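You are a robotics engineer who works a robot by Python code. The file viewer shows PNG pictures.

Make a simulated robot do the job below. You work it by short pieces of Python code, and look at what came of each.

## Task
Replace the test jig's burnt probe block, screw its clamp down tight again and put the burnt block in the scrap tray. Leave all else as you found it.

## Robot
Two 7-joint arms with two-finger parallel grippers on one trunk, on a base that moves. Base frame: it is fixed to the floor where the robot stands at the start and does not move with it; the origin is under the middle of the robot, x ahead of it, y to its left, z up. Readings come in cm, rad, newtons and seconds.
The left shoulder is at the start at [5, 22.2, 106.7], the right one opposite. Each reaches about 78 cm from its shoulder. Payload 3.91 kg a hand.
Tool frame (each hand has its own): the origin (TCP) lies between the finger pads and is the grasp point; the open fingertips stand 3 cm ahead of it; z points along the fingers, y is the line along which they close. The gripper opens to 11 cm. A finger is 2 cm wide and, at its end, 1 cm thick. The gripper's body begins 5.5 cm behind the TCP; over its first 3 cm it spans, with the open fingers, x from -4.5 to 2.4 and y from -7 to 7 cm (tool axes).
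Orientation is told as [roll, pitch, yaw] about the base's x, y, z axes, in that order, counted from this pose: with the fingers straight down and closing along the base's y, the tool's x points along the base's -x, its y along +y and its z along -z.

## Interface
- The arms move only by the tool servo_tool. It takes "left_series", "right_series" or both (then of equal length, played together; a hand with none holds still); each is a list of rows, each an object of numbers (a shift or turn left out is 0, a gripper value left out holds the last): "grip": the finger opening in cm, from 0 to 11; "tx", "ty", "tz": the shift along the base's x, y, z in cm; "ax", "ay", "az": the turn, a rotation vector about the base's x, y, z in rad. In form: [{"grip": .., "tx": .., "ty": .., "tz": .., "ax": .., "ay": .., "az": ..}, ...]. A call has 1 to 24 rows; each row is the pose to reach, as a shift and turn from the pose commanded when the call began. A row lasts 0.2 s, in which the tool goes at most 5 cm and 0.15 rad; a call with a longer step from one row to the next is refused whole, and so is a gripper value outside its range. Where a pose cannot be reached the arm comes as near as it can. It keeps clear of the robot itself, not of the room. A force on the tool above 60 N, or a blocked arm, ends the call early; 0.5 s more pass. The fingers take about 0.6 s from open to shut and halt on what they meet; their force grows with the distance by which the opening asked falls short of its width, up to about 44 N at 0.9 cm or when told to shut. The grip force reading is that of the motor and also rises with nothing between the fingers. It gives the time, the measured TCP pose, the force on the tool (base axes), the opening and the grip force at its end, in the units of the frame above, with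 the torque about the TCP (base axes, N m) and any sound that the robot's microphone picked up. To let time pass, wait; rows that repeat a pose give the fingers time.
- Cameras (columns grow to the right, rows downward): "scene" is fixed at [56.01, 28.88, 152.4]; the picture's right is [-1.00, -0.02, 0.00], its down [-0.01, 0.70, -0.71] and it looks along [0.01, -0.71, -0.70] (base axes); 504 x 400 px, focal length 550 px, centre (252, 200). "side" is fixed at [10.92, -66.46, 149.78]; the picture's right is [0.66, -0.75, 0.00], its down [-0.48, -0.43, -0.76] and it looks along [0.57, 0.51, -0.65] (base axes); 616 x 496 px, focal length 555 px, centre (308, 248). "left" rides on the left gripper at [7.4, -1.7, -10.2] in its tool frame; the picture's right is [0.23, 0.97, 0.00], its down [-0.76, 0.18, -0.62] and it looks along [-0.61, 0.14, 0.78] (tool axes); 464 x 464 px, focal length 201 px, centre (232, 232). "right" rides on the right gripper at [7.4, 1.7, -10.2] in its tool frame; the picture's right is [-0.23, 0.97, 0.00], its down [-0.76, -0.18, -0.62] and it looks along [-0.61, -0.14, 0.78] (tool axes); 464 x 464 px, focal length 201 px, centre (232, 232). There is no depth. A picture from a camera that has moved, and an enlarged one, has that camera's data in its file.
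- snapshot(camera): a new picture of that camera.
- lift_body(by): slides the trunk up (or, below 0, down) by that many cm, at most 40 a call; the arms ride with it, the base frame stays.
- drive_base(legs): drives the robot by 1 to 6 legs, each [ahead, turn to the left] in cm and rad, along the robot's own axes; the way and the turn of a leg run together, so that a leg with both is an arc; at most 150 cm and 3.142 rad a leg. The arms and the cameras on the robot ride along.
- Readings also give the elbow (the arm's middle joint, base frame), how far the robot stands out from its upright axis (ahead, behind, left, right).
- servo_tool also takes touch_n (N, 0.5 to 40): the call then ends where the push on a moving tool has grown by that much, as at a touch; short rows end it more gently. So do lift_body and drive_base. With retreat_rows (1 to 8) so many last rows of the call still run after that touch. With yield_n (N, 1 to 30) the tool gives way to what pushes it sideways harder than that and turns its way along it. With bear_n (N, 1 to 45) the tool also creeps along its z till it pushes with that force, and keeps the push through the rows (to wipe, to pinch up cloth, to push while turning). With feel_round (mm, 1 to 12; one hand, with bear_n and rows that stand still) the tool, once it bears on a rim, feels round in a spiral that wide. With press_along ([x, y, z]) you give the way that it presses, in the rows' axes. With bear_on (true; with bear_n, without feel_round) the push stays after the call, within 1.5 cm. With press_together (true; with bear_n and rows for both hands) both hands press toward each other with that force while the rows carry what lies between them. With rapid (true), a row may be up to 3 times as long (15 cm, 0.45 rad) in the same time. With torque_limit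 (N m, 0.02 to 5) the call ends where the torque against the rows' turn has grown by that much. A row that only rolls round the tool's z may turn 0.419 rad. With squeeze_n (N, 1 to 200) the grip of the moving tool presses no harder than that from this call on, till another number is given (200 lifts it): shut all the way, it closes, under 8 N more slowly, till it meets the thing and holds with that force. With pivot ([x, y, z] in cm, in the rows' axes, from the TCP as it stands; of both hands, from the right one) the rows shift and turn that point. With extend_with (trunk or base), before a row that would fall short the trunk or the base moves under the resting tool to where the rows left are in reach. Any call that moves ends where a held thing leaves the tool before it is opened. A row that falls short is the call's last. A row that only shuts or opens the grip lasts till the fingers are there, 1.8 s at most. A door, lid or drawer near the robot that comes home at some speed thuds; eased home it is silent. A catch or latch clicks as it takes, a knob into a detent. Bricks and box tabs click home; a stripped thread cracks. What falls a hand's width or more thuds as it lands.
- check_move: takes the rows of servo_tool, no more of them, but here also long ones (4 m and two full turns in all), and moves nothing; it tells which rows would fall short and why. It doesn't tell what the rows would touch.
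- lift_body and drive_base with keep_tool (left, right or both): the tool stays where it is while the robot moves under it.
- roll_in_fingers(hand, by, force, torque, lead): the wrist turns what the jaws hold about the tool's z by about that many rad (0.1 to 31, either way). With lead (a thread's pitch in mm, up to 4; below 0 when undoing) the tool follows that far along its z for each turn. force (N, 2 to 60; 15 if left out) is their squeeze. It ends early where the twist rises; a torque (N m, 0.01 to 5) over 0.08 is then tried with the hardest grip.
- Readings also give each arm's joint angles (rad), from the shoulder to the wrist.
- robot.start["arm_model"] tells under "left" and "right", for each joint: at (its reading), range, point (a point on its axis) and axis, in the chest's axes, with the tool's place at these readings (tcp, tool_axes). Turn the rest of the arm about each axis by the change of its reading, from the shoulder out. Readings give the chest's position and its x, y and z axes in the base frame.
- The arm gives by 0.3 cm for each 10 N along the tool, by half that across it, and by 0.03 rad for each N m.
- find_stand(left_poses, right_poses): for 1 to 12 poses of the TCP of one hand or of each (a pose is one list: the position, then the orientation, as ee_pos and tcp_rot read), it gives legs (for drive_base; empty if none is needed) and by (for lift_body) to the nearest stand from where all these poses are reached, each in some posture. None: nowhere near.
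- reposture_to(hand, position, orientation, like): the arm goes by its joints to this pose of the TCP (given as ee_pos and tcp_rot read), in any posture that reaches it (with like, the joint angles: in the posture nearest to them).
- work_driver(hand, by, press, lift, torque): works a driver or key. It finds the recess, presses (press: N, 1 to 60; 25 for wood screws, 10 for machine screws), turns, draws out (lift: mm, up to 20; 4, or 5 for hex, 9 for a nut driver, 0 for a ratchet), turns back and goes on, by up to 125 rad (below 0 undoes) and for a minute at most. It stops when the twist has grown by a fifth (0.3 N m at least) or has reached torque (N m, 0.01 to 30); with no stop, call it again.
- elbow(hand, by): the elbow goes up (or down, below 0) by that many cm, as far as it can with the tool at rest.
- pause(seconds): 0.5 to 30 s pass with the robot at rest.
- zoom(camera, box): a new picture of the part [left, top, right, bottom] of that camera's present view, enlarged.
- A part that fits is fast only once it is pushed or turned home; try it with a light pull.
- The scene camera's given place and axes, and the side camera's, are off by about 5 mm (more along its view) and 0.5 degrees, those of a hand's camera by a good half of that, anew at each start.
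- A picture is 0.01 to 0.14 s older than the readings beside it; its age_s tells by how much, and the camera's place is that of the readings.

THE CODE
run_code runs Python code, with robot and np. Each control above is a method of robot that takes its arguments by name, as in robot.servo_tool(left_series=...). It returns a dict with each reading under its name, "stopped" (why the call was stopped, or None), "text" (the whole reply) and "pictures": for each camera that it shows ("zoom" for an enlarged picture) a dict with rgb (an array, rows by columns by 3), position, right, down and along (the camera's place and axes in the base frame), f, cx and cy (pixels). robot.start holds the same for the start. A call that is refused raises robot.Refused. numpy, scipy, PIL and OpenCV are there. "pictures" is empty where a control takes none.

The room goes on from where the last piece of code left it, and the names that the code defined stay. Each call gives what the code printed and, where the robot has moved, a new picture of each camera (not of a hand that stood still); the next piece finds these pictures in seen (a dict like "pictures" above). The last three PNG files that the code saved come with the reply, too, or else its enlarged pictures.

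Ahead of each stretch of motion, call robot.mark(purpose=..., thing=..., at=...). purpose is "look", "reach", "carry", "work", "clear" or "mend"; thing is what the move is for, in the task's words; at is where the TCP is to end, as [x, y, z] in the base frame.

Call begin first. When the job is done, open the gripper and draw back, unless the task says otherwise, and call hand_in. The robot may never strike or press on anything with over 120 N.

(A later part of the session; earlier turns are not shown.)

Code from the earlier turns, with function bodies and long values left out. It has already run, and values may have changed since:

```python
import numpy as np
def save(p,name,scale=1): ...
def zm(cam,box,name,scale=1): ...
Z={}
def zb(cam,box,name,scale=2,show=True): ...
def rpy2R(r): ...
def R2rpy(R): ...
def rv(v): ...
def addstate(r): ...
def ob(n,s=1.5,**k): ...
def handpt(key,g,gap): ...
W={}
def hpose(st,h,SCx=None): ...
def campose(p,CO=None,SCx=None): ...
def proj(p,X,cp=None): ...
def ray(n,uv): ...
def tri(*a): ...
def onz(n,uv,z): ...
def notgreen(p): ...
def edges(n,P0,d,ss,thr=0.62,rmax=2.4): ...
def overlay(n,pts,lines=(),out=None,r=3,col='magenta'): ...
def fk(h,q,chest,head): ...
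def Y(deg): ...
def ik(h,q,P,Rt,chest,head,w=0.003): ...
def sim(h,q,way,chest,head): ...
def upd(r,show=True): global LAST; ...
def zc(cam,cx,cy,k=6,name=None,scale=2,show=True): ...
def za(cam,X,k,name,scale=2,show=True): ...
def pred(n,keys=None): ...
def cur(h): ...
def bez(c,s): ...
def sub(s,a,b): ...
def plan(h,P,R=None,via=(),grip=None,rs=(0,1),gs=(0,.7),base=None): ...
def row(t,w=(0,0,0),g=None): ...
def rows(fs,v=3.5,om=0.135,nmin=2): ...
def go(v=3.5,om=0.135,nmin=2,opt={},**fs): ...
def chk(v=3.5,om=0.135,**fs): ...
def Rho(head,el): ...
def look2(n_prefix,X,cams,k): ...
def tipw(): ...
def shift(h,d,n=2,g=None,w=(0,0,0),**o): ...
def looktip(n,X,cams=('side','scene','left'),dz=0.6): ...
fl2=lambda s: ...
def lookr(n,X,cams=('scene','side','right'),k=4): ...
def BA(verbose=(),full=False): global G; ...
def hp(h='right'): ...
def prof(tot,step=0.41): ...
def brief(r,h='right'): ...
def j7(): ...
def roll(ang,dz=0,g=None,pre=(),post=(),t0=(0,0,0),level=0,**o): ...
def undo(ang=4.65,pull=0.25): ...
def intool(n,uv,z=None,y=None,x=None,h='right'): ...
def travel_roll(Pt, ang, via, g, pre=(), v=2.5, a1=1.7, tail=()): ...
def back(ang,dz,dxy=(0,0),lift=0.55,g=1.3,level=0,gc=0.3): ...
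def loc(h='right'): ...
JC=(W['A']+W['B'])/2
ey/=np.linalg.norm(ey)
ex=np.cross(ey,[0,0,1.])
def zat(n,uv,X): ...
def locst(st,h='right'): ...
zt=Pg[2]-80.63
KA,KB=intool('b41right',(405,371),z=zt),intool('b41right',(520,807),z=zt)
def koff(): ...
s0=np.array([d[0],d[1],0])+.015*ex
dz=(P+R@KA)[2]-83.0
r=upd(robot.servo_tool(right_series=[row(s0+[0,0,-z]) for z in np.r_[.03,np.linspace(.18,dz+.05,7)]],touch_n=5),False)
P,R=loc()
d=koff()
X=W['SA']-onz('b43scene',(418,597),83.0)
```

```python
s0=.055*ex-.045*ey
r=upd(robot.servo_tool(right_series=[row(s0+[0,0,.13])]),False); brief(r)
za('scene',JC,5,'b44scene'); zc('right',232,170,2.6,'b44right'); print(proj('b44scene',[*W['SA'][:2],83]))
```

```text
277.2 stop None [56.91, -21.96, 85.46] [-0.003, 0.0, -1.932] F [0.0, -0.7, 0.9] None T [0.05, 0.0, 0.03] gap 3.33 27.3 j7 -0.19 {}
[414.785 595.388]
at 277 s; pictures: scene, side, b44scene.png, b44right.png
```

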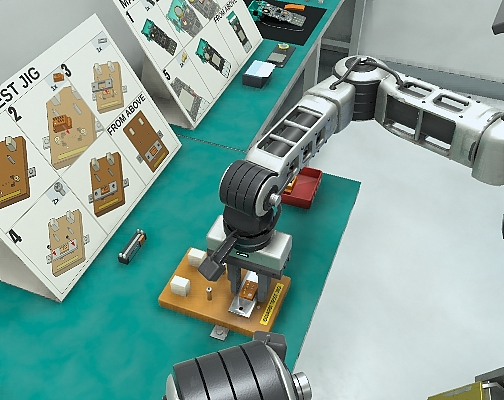

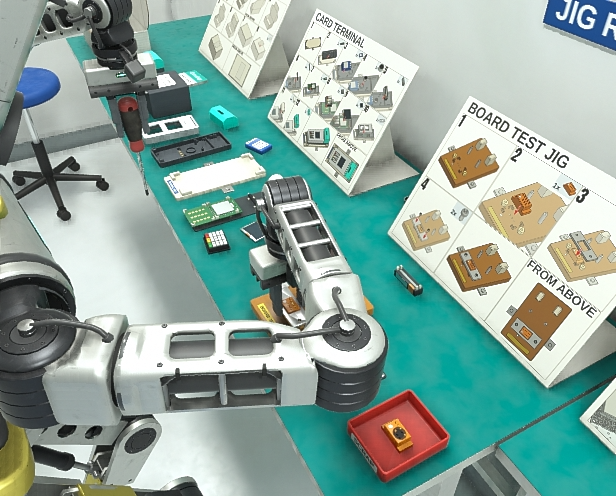

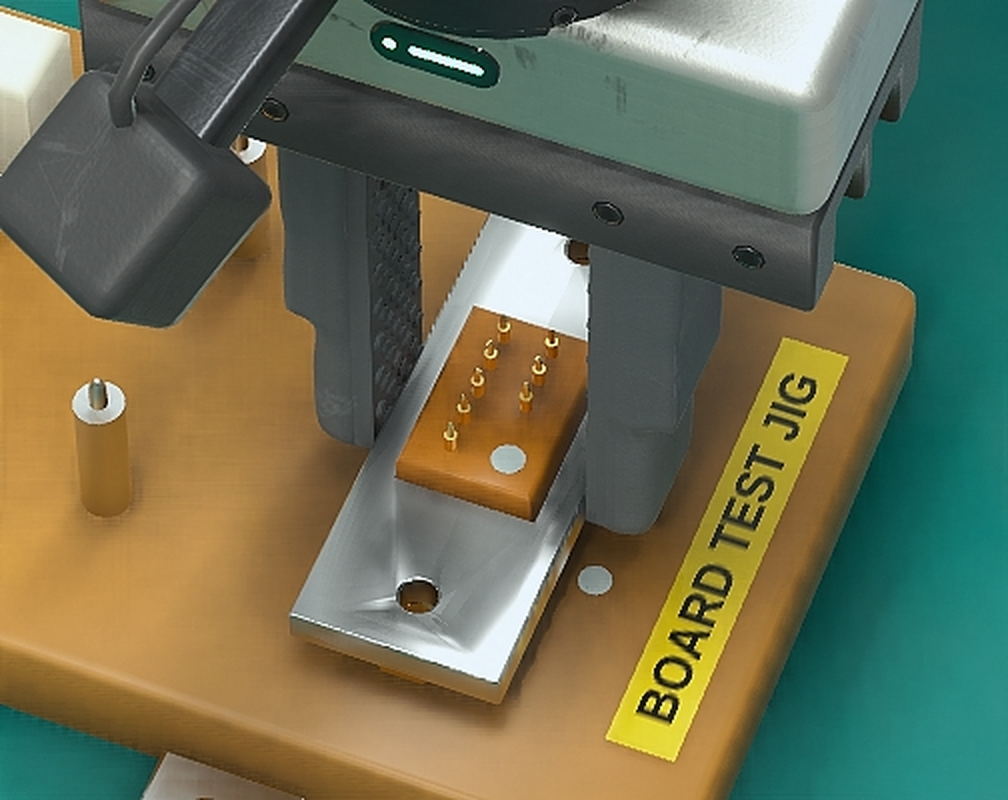

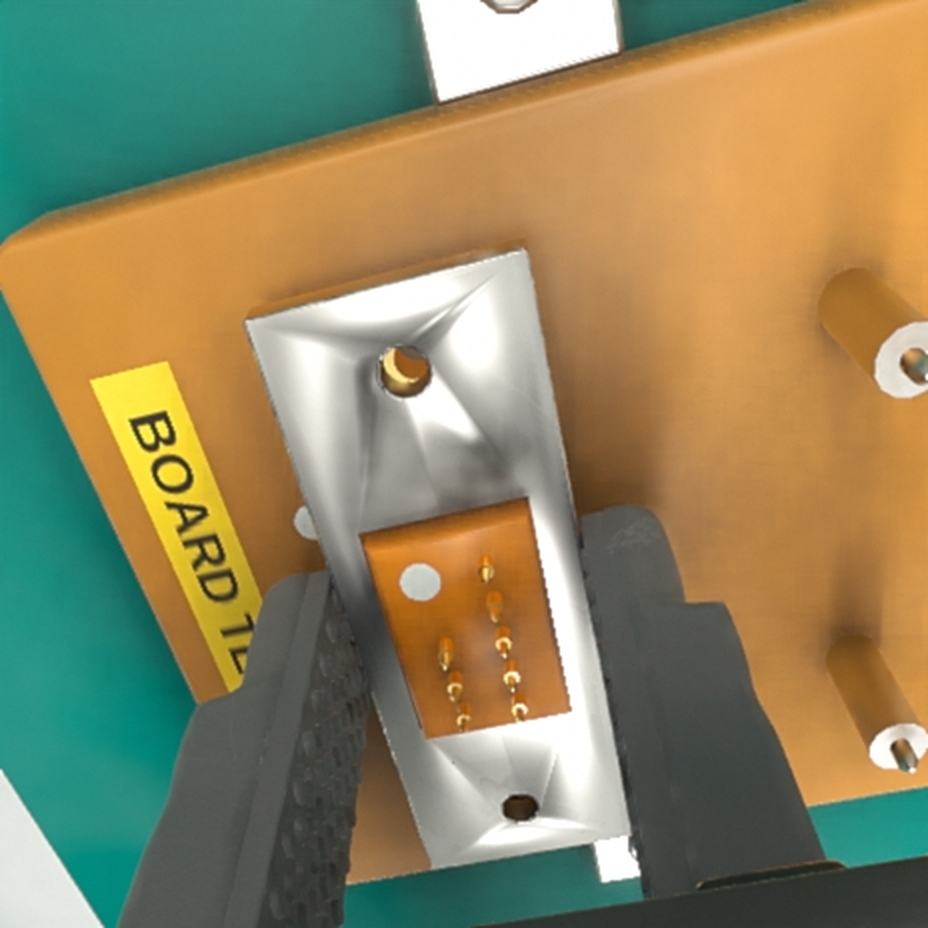

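```python
s0=.04*ex
robot.mark(purpose='clear',thing='clamp',at=cur('right')[0].tolist())
brief(upd(robot.servo_tool(right_series=[row(s0),row(s0),row(s0,g=4.2)]),False))
P=cur('right')[0]; Pt=np.array([W['H1'][0],W['H1'][1],85.2])
robot.mark(purpose='reach',thing='clamp screw in the screw rest',at=[Pt[0],Pt[1],84.25])
r=go(v=3,om=.14,right=plan('right',Pt,Y(-20.5),via=[P+[0,0,7],Pt+[0,0,7]],grip=1.35,rs=(.13,.9),gs=(.3,.8)))
za('scene',JC,6,'c45jig'); za('scene',W['H1']+[0,0,4],5,'c45scene'); zc('right',233,195,6,'c45b'); pred('c45b')
```

```text
278.1 stop None [56.88, -21.86, 85.52] [-0.003, 0.001, -1.932] F [-1.0, -0.5, -0.4] [-0.13, -0.27, 0.33] T [0.0, -0.01, 0.01] gap 4.24 0.0 j7 -0.194 {}
stopped: None
left [57.05, 15.86, 104.46] [0.004, -0.006, 1.082] F [-0.4, 0.0, -1.5] T [-0.03, 0.0, 0.0] gap 3.24 43.6 q [2.107, 1.065, -1.573, 2.025, -1.121, 1.873, -0.833]
right [57.57, -35.99, 85.06] [0.005, -0.002, -0.356] F [-0.3, 0.1, -0.7] T [-0.03, -0.01, 0.0] gap 1.33 0.0 q [1.47, 0.951, -1.504, 1.758, -1.628, 1.562, -2.18]
c45b {'H1': (428, 417), 'H2': (77, 491), 'r_pf': (641, 538), 'r_pn': (573, 207), 'rv1': (638, 99)}
at 282 s; pictures: scene, right, side, c45jig.png, c45scene.png, c45b.png
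```

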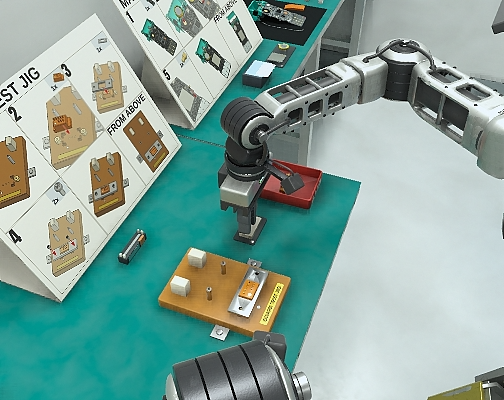

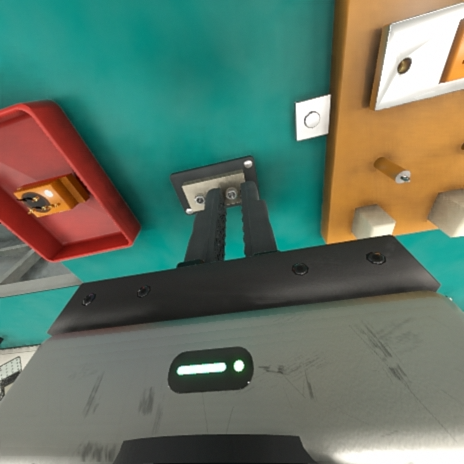

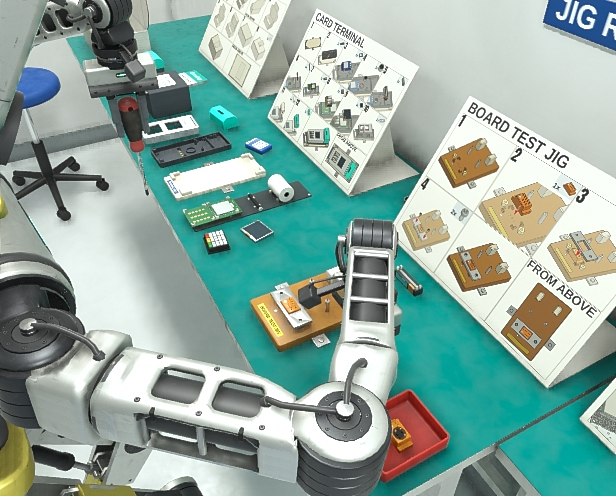

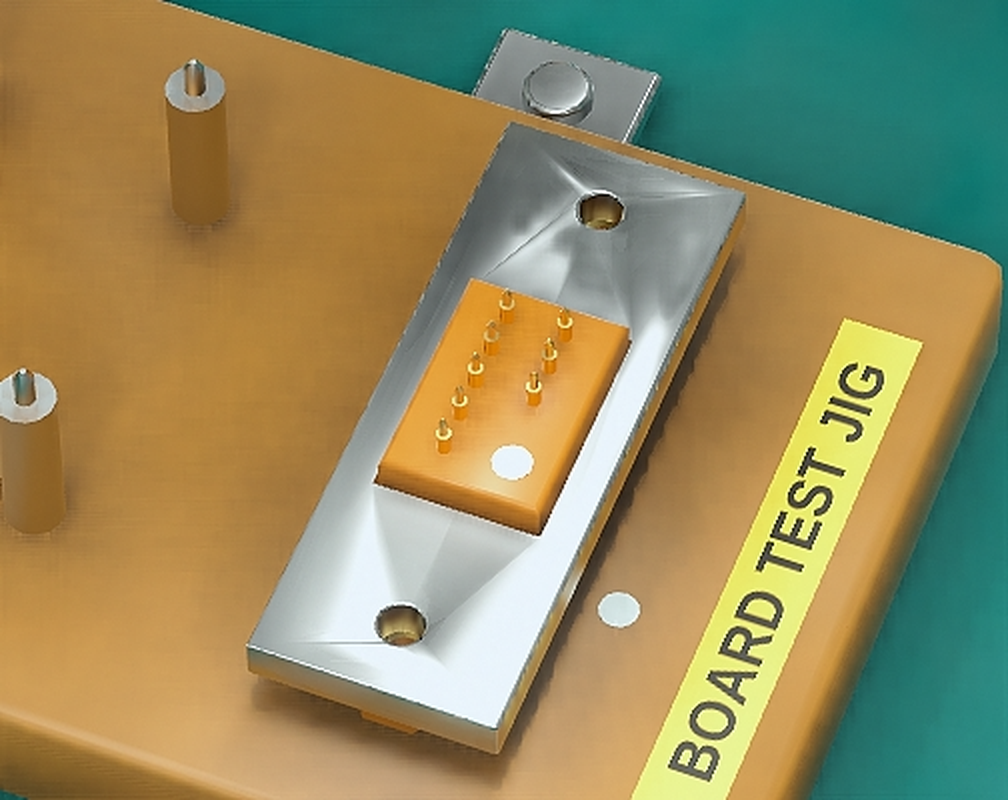

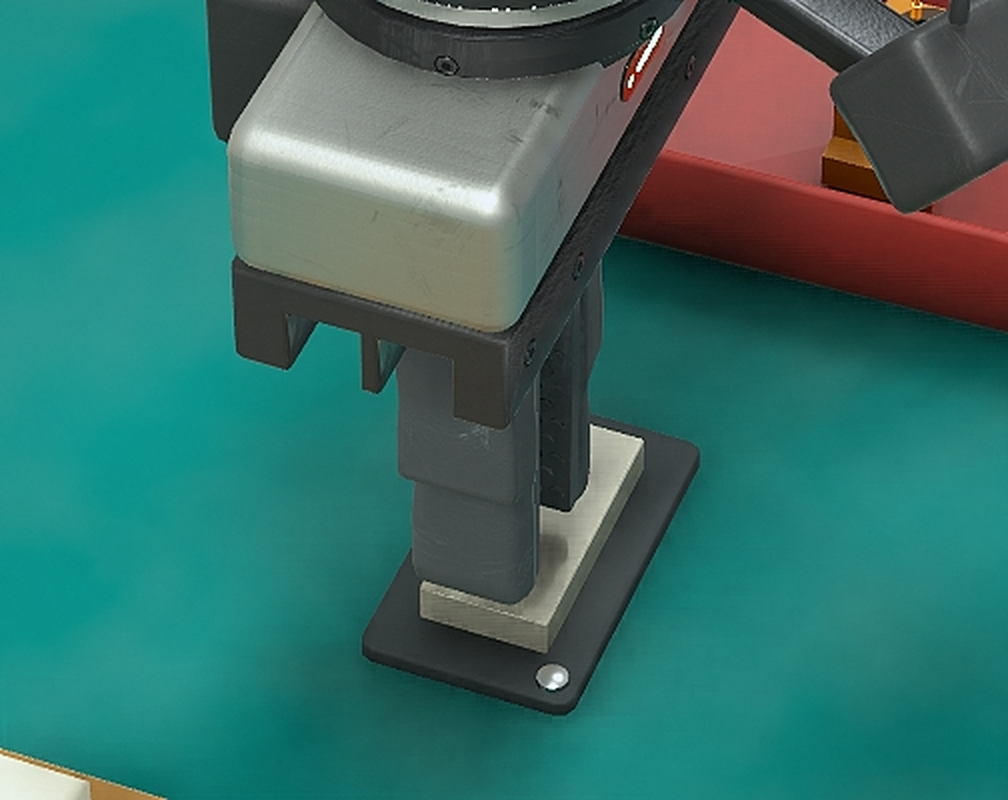

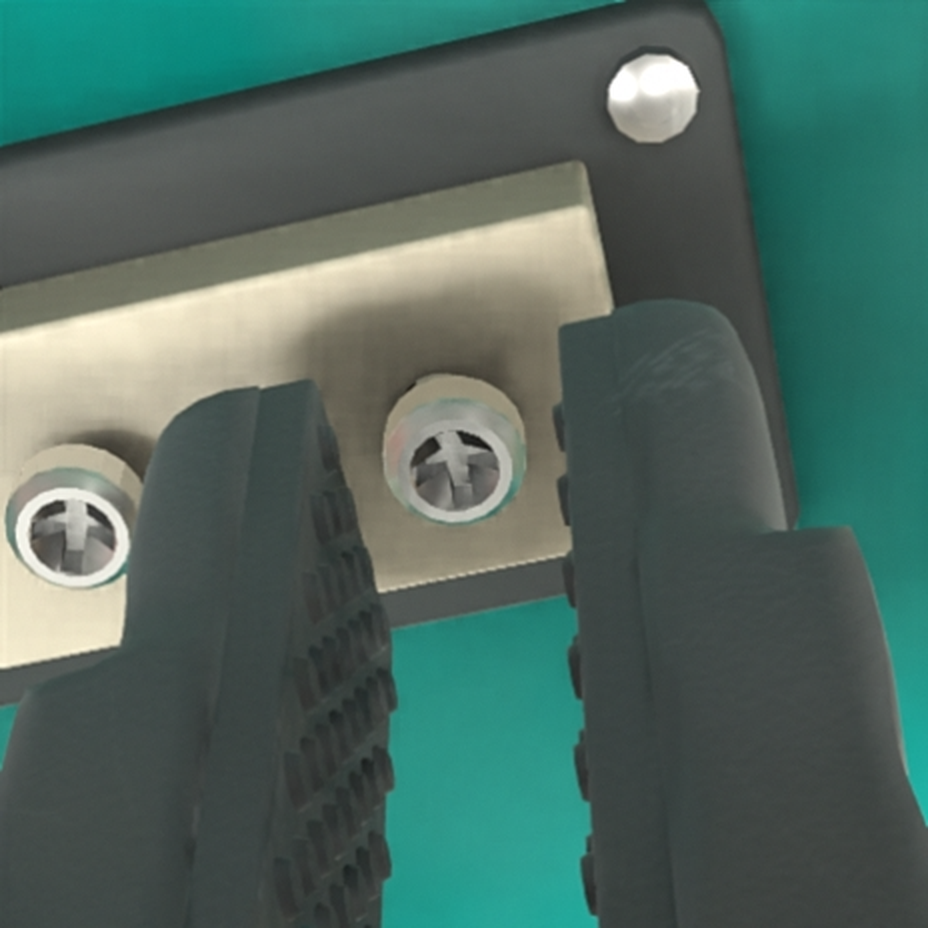

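```python
ob('c45b',2,rv1=(653,96),r_pn=(592,203))
ob('c45scene',2,H_right_bo_pp=(530,353),H_right_bi_pp=(578,267),H_right_bi_pm=(690,65)); ob('c45scene',3,H_right_pad_pm=(571,511))
P,R=loc()
S1,e1=tri(('b39scene',(862,519)),('c45b',(456,468)),('b39right',(212,580)),('b40right',(201,603))); S2,e2=tri(('b39scene',(919,424)),('c45b',(73,537)),('b39right',(283,695)),('b40right',(274,717)))
je=lambda X:np.array([np.dot(X,ex),np.dot(X,ey),X[2]])
print(je(S1-W['H1']),e1,je(S2-W['H2']),e2)
CA,CB=onz('c45jig',(400,625),83),onz('c45jig',(601,212),83); print(je(CA-W['SA']),je(CB-W['SB']))
print(P,P+R@[0,0,2.6]-S1)
```

```text
loc [-0.028 -0.1   -0.023] res 0.9 sd [0.011 0.012 0.029]
[0.067 0.085 0.598] [0.023, 0.022, 0.009, 0.011] [-0.002 -0.034  0.571] [0.019, 0.036, 0.011, 0.011]
[ 0.055 -0.022  0.574] [ 0.043 -0.014  0.567]
[ 57.542 -36.09   85.037] [0.025 0.07  0.682]
at 282 s; pictures: none, as the robot has not moved
```

```python
w=np.cross(R[:,2],[0,0,-1.])*.8
d=S1-.04*ey-.02*ex+[0,0,2.5]-P; print(d)
r=upd(robot.servo_tool(right_series=[row([d[0],d[1],d[2]*s],w) for s in(.3,.7,1)]+[row(d,w,g=0.3)]),False); brief(r)
zc('right',233,195,6,'c46b')
if 0.7<r['right_finger_gap']<0.95:
    P=cur('right')[0]; Pt=np.array([CA[0],CA[1],83+3.83+.55])
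    robot.mark(purpose='carry',thing='clamp screw',at=(Pt-[0,0,1.1]).tolist())
    a=rows(dict(right=plan('right',Pt,Y(-20.5),via=[P+[0,0,6],P+[0,0,7],Pt+[0,-2,3.5],Pt+[0,0,3]])),v=3)
    a['right_series']=[row([0,0,.35])]+a['right_series']
    r=upd(robot.servo_tool(**a),False); brief(r)
    zc('right',233,195,6,'c47b'); zc('right',205,180,3,'c47right'); pred('c47right',['dotj','lab_pf','lab_pn','lab_mf','lab_mn','tabp','pinm']); za('scene',W['A']+[0,0,3],5,'c47scene')
```

```text
[-0.049 -0.092 -0.782]
283.0 stop None [57.37, -36.11, 84.42] [0.003, -0.002, -0.356] F [-0.6, 0.0, 0.0] None T [0.02, 0.0, 0.03] gap 0.81 23.2 j7 -2.182 {}
285.7 stop None [58.15, -18.79, 87.39] [0.004, -0.002, -0.361] F [-0.4, -0.2, 0.2] None T [-0.03, 0.0, 0.01] gap 0.81 23.7 j7 -1.726 {}
c47right {'dotj': (453, 352), 'lab_pf': (623, 215), 'lab_pn': (603, 119), 'lab_mf': (43, 362), 'tabp': (889, 505), 'pinm': (344, 920)}
at 286 s; pictures: scene, right, side, c47b.png, c47right.png, c47scene.png
```

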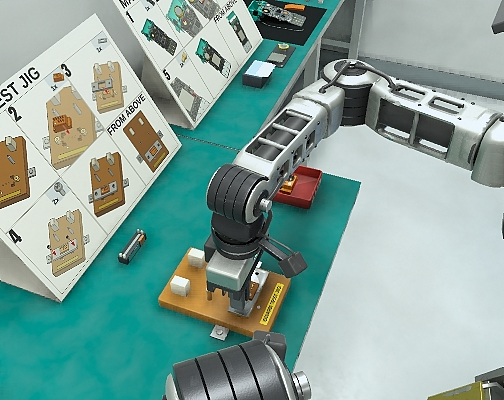

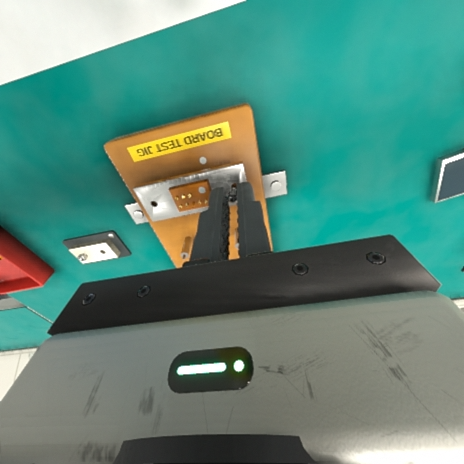

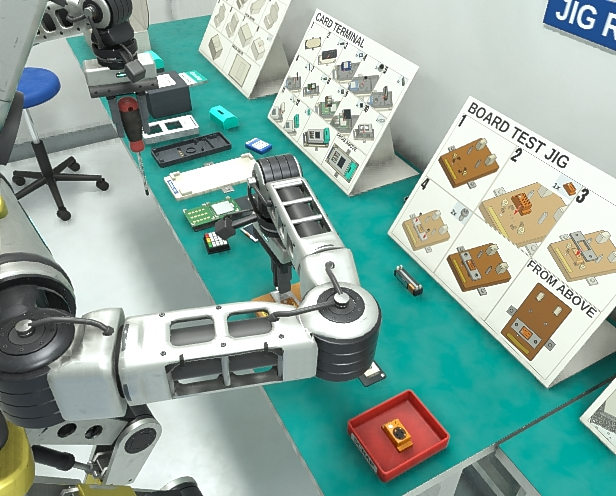

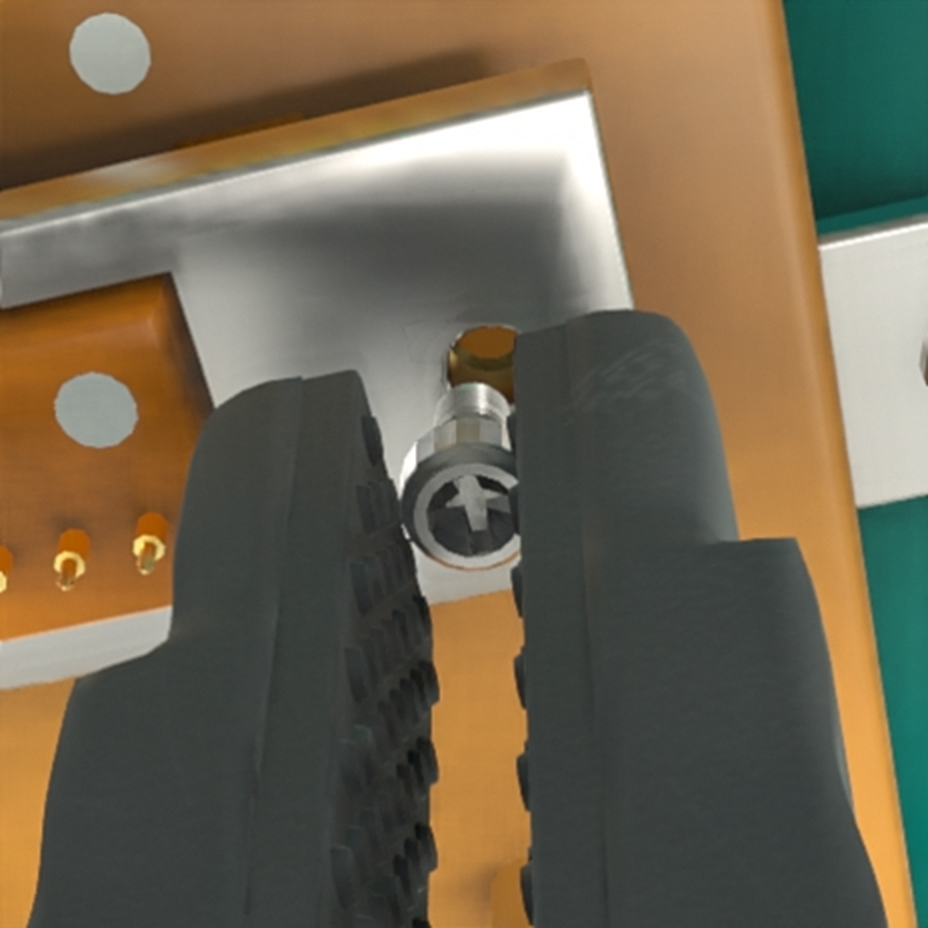

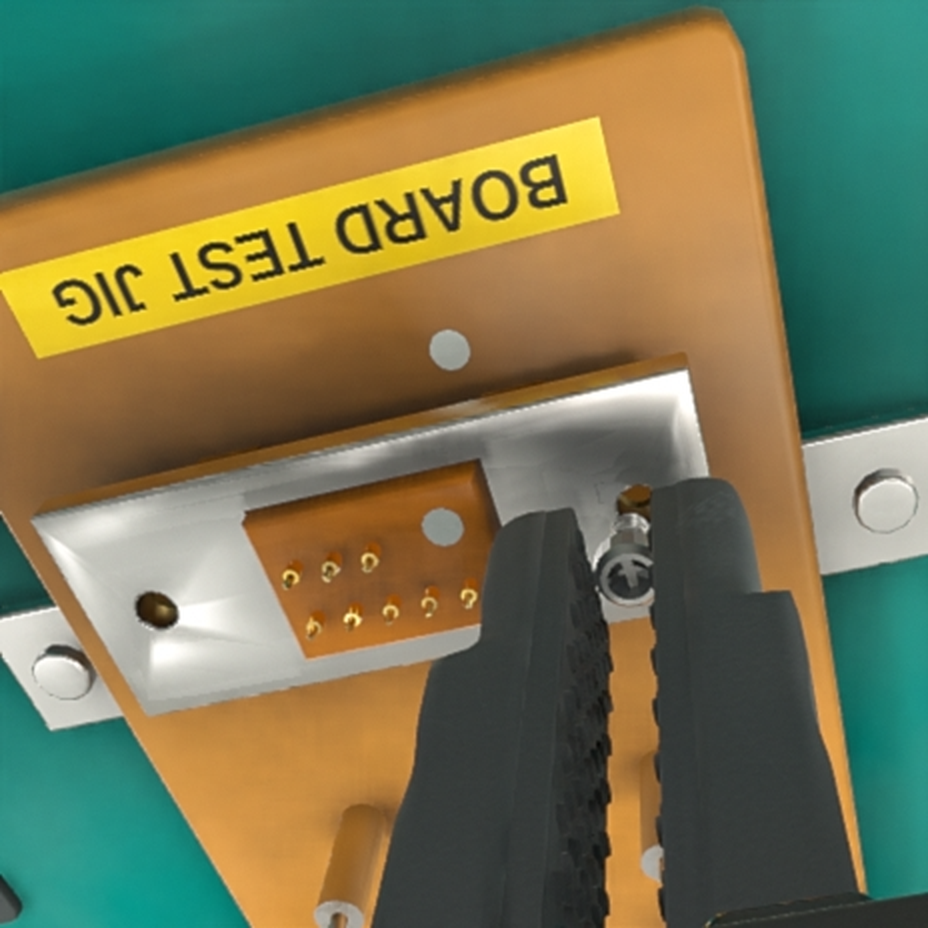

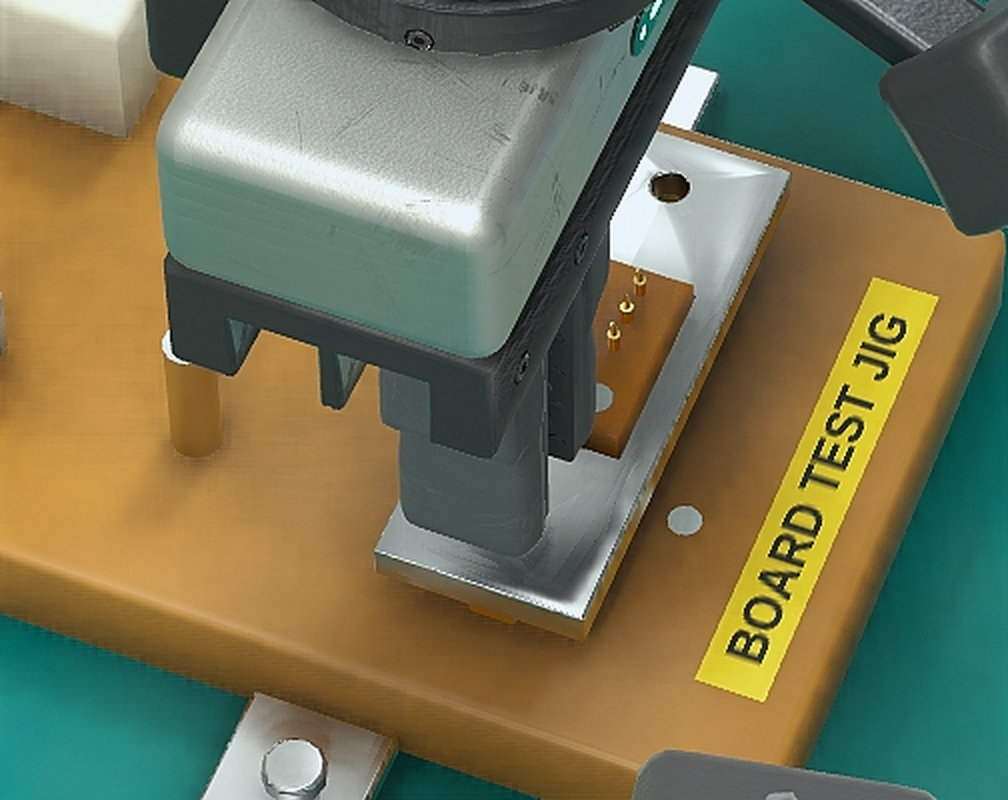

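View /workdir/runs/start0/c46b.png

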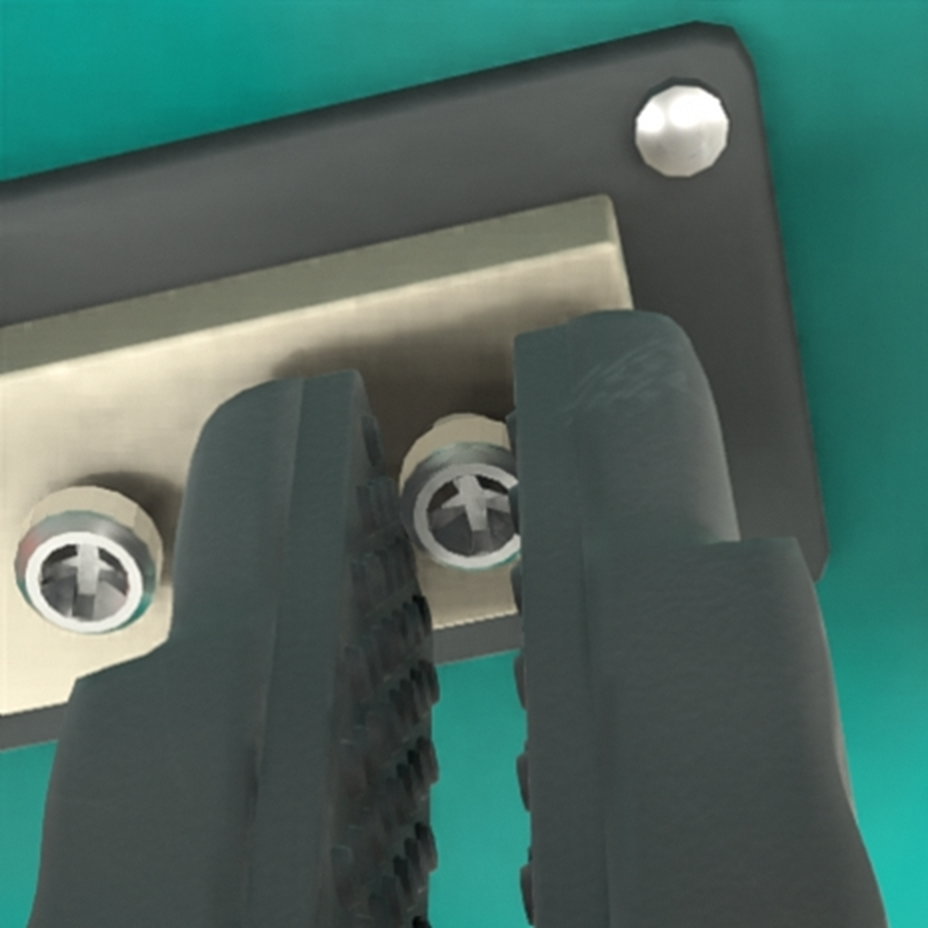

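```python
W['S2']=S2; W['CB']=CB; W['CA']=CA
ob('c46b',2,rv1=(682,130),r_pn=(617,241),S2=(84,581)); Pg,Rg=locst(Z['c46b']['st']); zt=Pg[2]-81.75
ob('c47right',1.5,dotj=(450,350),lab_pf=(620,213),lab_pn=(599,117),lab_mf=(38,358),tabp=(886,504),pinm=(339,915),tabm=(61,676))
ob('c47scene',2,H_right_bo_pp=(522,367),H_right_bi_pp=(582,249)); ob('c47scene',3,H_right_pad_pm=(574,462))
P,R=loc(); stip=intool('c47b',(472,417),z=zt+1.33); print(zt,stip,intool('c47b',(472,516),z=zt))
aim=(CA+[*W['SA'][:2],83])/2; d=aim-(P+R@stip); print(je(d)); assert np.hypot(*d[:2])<.4 and -.9<d[2]<-.2
r=upd(robot.servo_tool(right_series=[row([d[0]*.9,d[1]*.9,(d[2]+.17)*s]) for s in(.5,1)]),False); brief(r)
zc('right',233,195,6,'c48b'); zc('right',205,180,3,'c48right')
```

```text
loc [ 0.12  -0.093 -0.009] res 0.7 sd [0.018 0.013 0.041]
loc [0.055 0.038 0.004] res 1.6 sd [0.009 0.012 0.022]
2.6610562370226205 [-0.043  0.001  3.991] [-0.026  0.001  2.661]
[-0.147  0.148 -0.403]
286.6 stop None [58.22, -18.66, 87.15] [0.002, -0.001, -0.359] F [0.5, 0.7, -0.4] None T [0.0, 0.05, -0.02] gap 0.81 23.7 j7 -1.724 {}
at 287 s; pictures: scene, side, c48b.png, c48right.png
```

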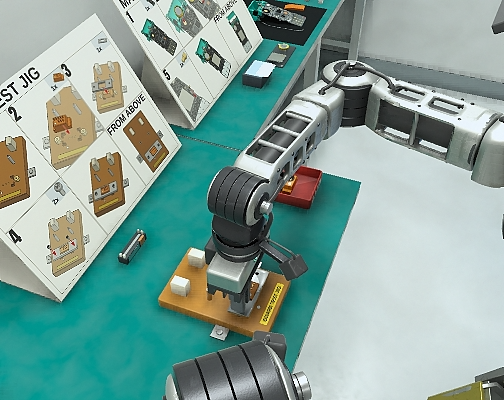

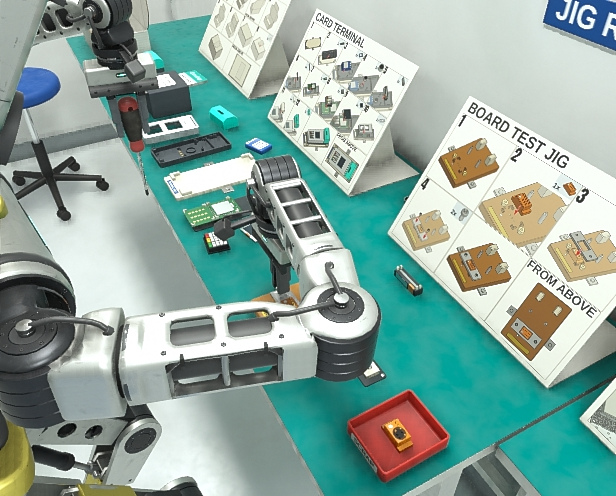

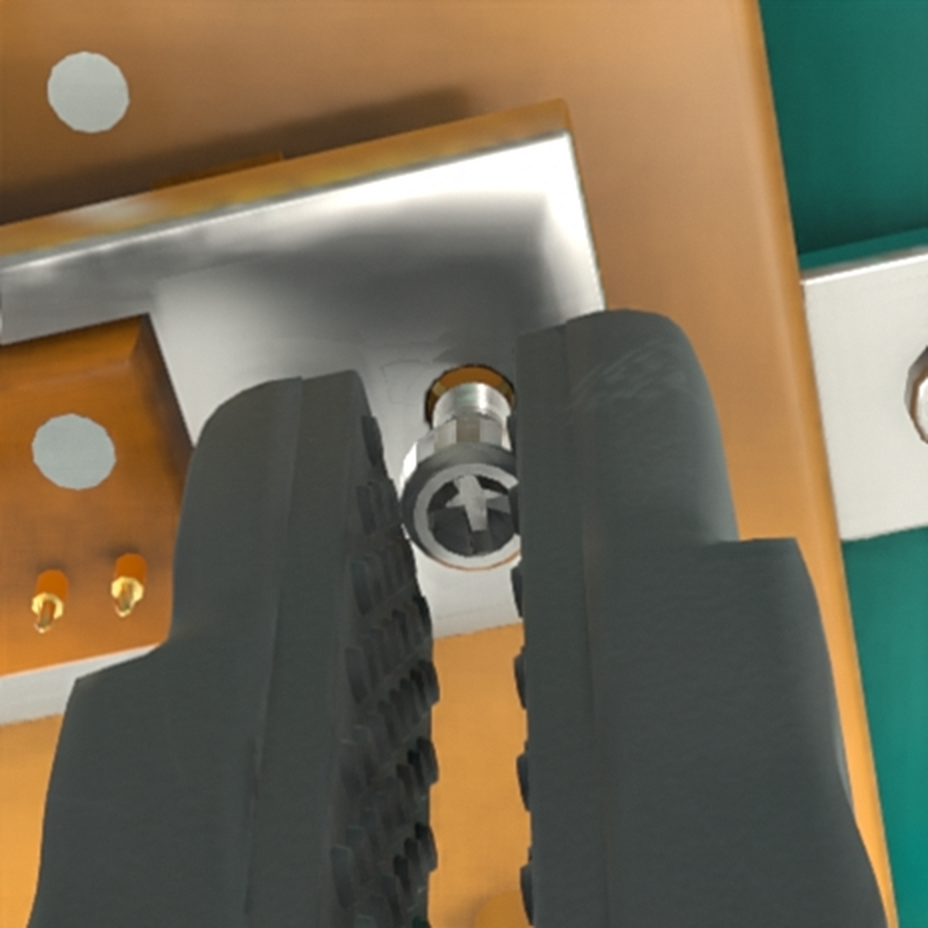

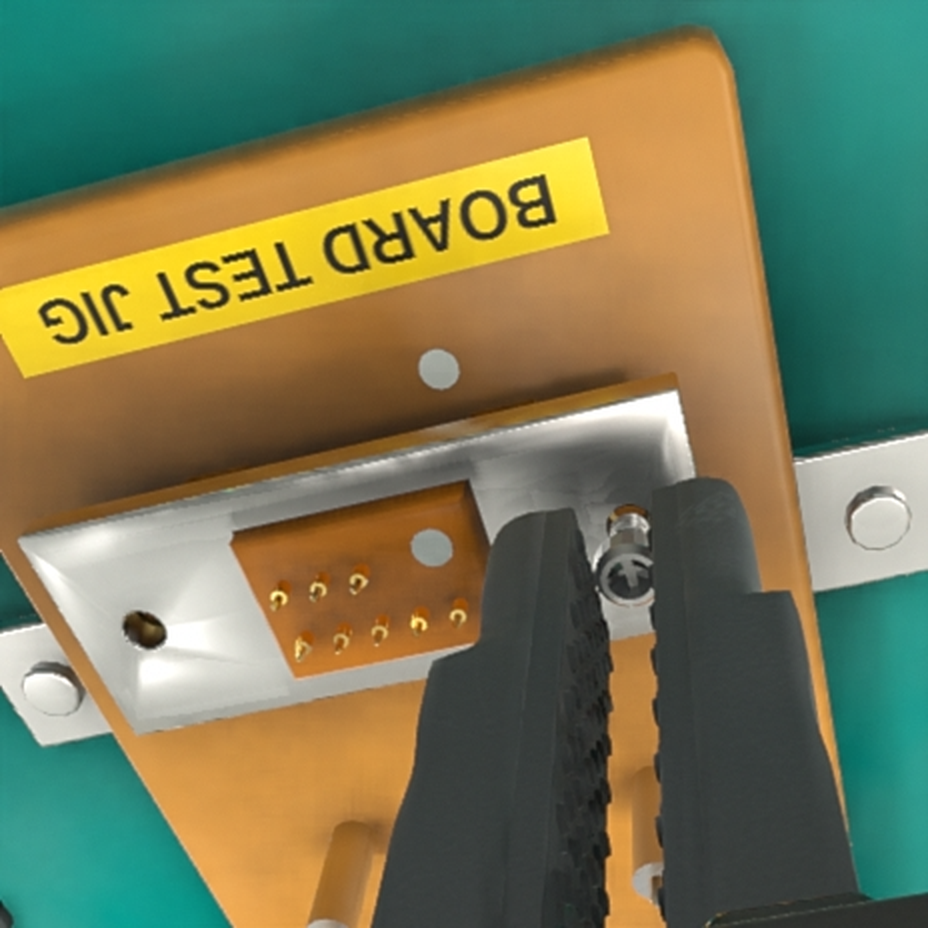

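```python
ob('c48right',1.5,dotj=(439,369),lab_pf=(610,233),lab_pn=(588,137),lab_mf=(25,378),tabp=(878,521),tabm=(50,693))
P,R=loc(); d=aim-(P+R@stip); print(je(d)); assert np.hypot(*d[:2])<.12
dz=P[2]-(83.82+zt)+.08
r=upd(robot.servo_tool(right_series=[row([d[0]*.7,d[1]*.7,-z]) for z in np.linspace(.12,dz,5)],touch_n=6),False); brief(r)
zc('right',233,195,6,'c49b'); zc('right',205,180,3,'c49right')
```

```text
loc [-0.074  0.103 -0.031] res 1.1 sd [0.012 0.014 0.03 ]
[-0.019 -0.014 -0.128]
287.8 stop None [58.06, -18.48, 86.52] [0.003, -0.002, -0.359] F [0.0, -0.1, 2.9] None T [0.0, -0.03, 0.0] gap 0.81 23.1 j7 -1.723 {}
at 288 s; pictures: scene, right, side, c49b.png, c49right.png
```

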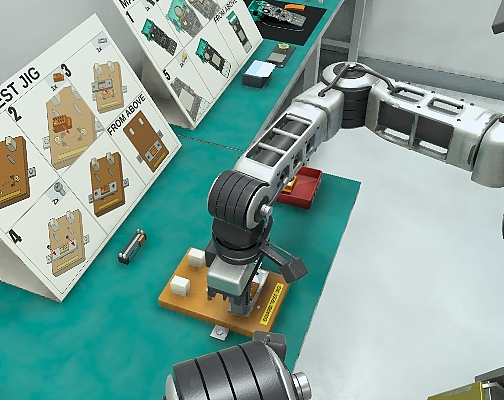

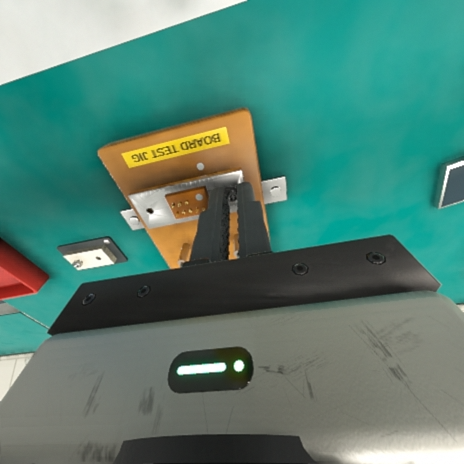

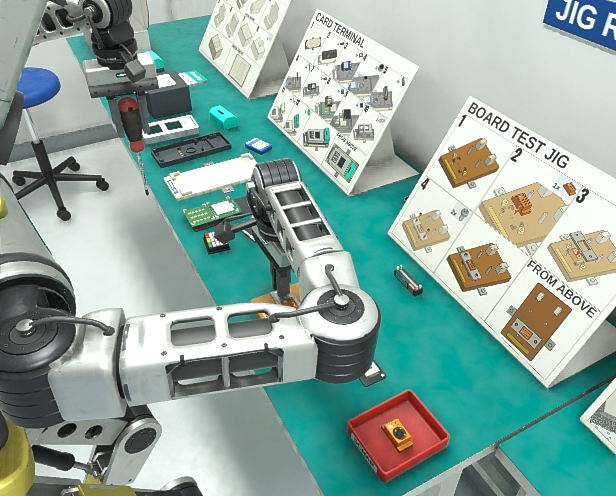

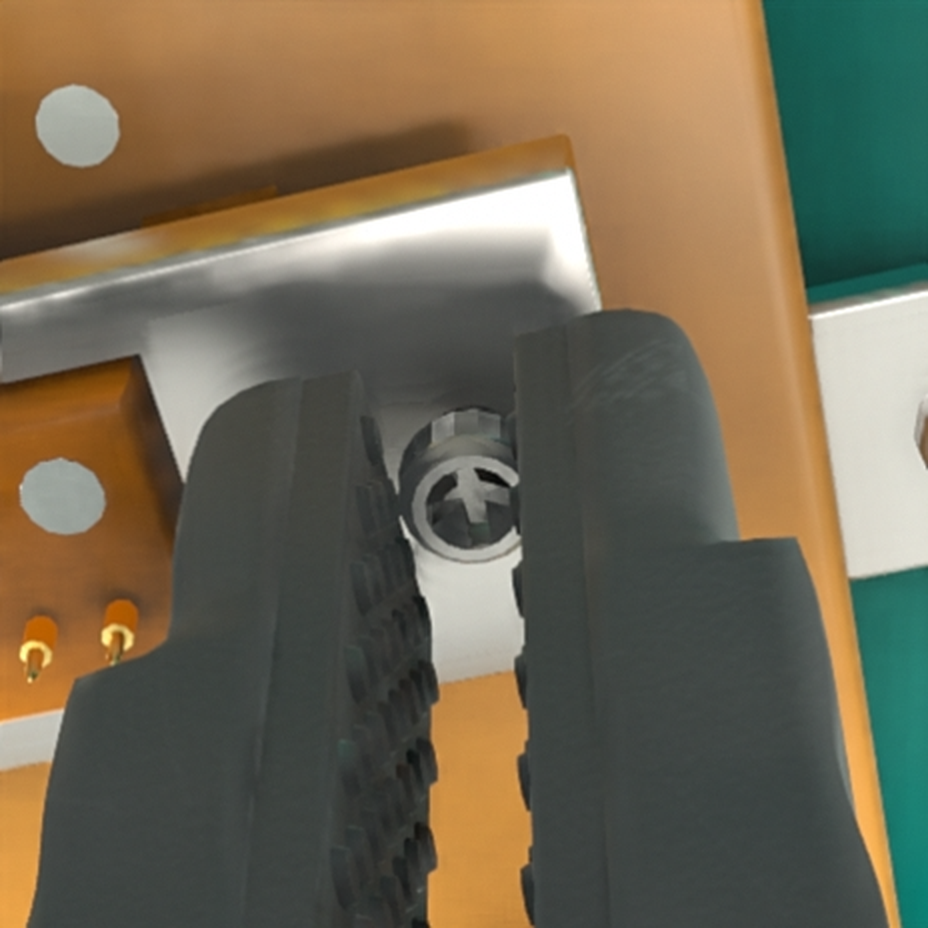

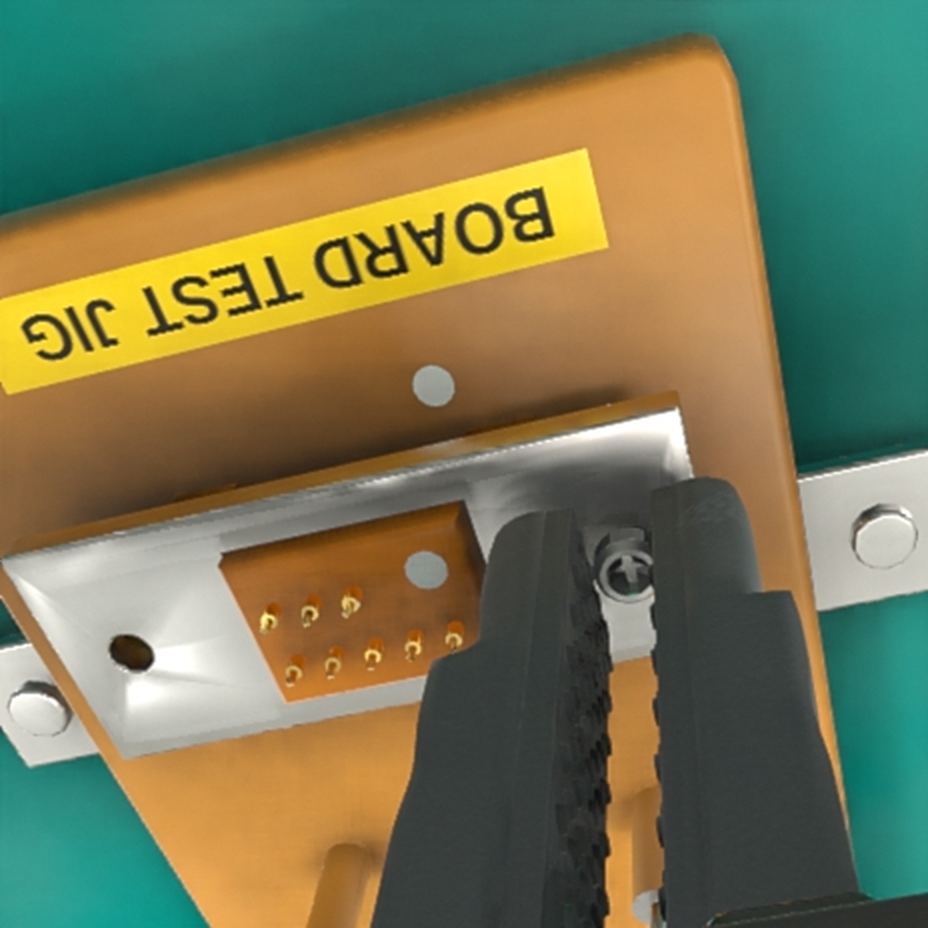

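```python
ob('c49right',1.5,dotj=(433,386),lab_pf=(609,247),lab_pn=(586,148),lab_mf=(9,395),tabp=(884,539),tabm=(37,711))
P,R=loc(); top=intool('c49b',(471,509),z=zt); print(je(P+R@top-W['A']),je(P-W['A']))
print('clamp corner',je(onz('c49right',(680,407),83)-W['cl_pn']),je(onz('c48right',(679,389),83)-W['cl_pn']),'holeB',je(onz('c49right',(132,653),83)-W['SB']))
za('scene',W['A']+[0,0,3],5,'c49scene')
```

```text
loc [ 0.071 -0.059  0.054] res 1.4 sd [0.012 0.013 0.028]
[-0.04   0.034  0.509] [-0.024  0.02   3.17 ]
clamp corner [0.048 0.024 0.013] [0.057 0.023 0.013] holeB [ 0.083 -0.023  0.567]
at 288 s; pictures: c49scene.png
```

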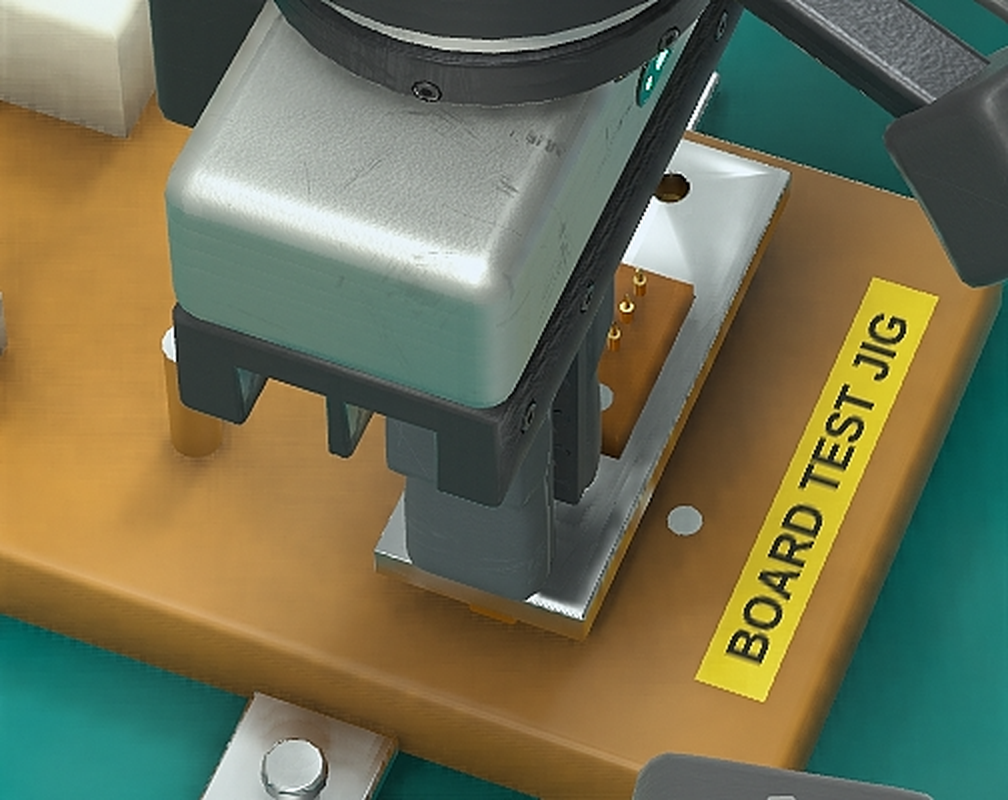

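```python
robot.mark(purpose='work',thing='clamp screw',at=(cur('right')[0]+[0,0,-.45]).tolist())
r=roll(-4.55,-0.1,torque_limit=0.08)
za('scene',W['A']+[0,0,2],6,'c50scene'); zc('right',233,195,6,'c50b'); print([proj('c50scene',W['A']+[0,0,z]) for z in(0,.4)])
```

```text
290.8 stop None [58.12, -18.62, 86.4] [-0.004, 0.005, 1.37] F [0.2, 0.4, 2.8] None T [0.01, 0.03, 0.01] gap 0.81 23.6 j7 2.833 {}
[array([510.453, 500.371]), array([510.013, 481.702])]
at 291 s; pictures: scene, right, side, c50scene.png, c50b.png
```

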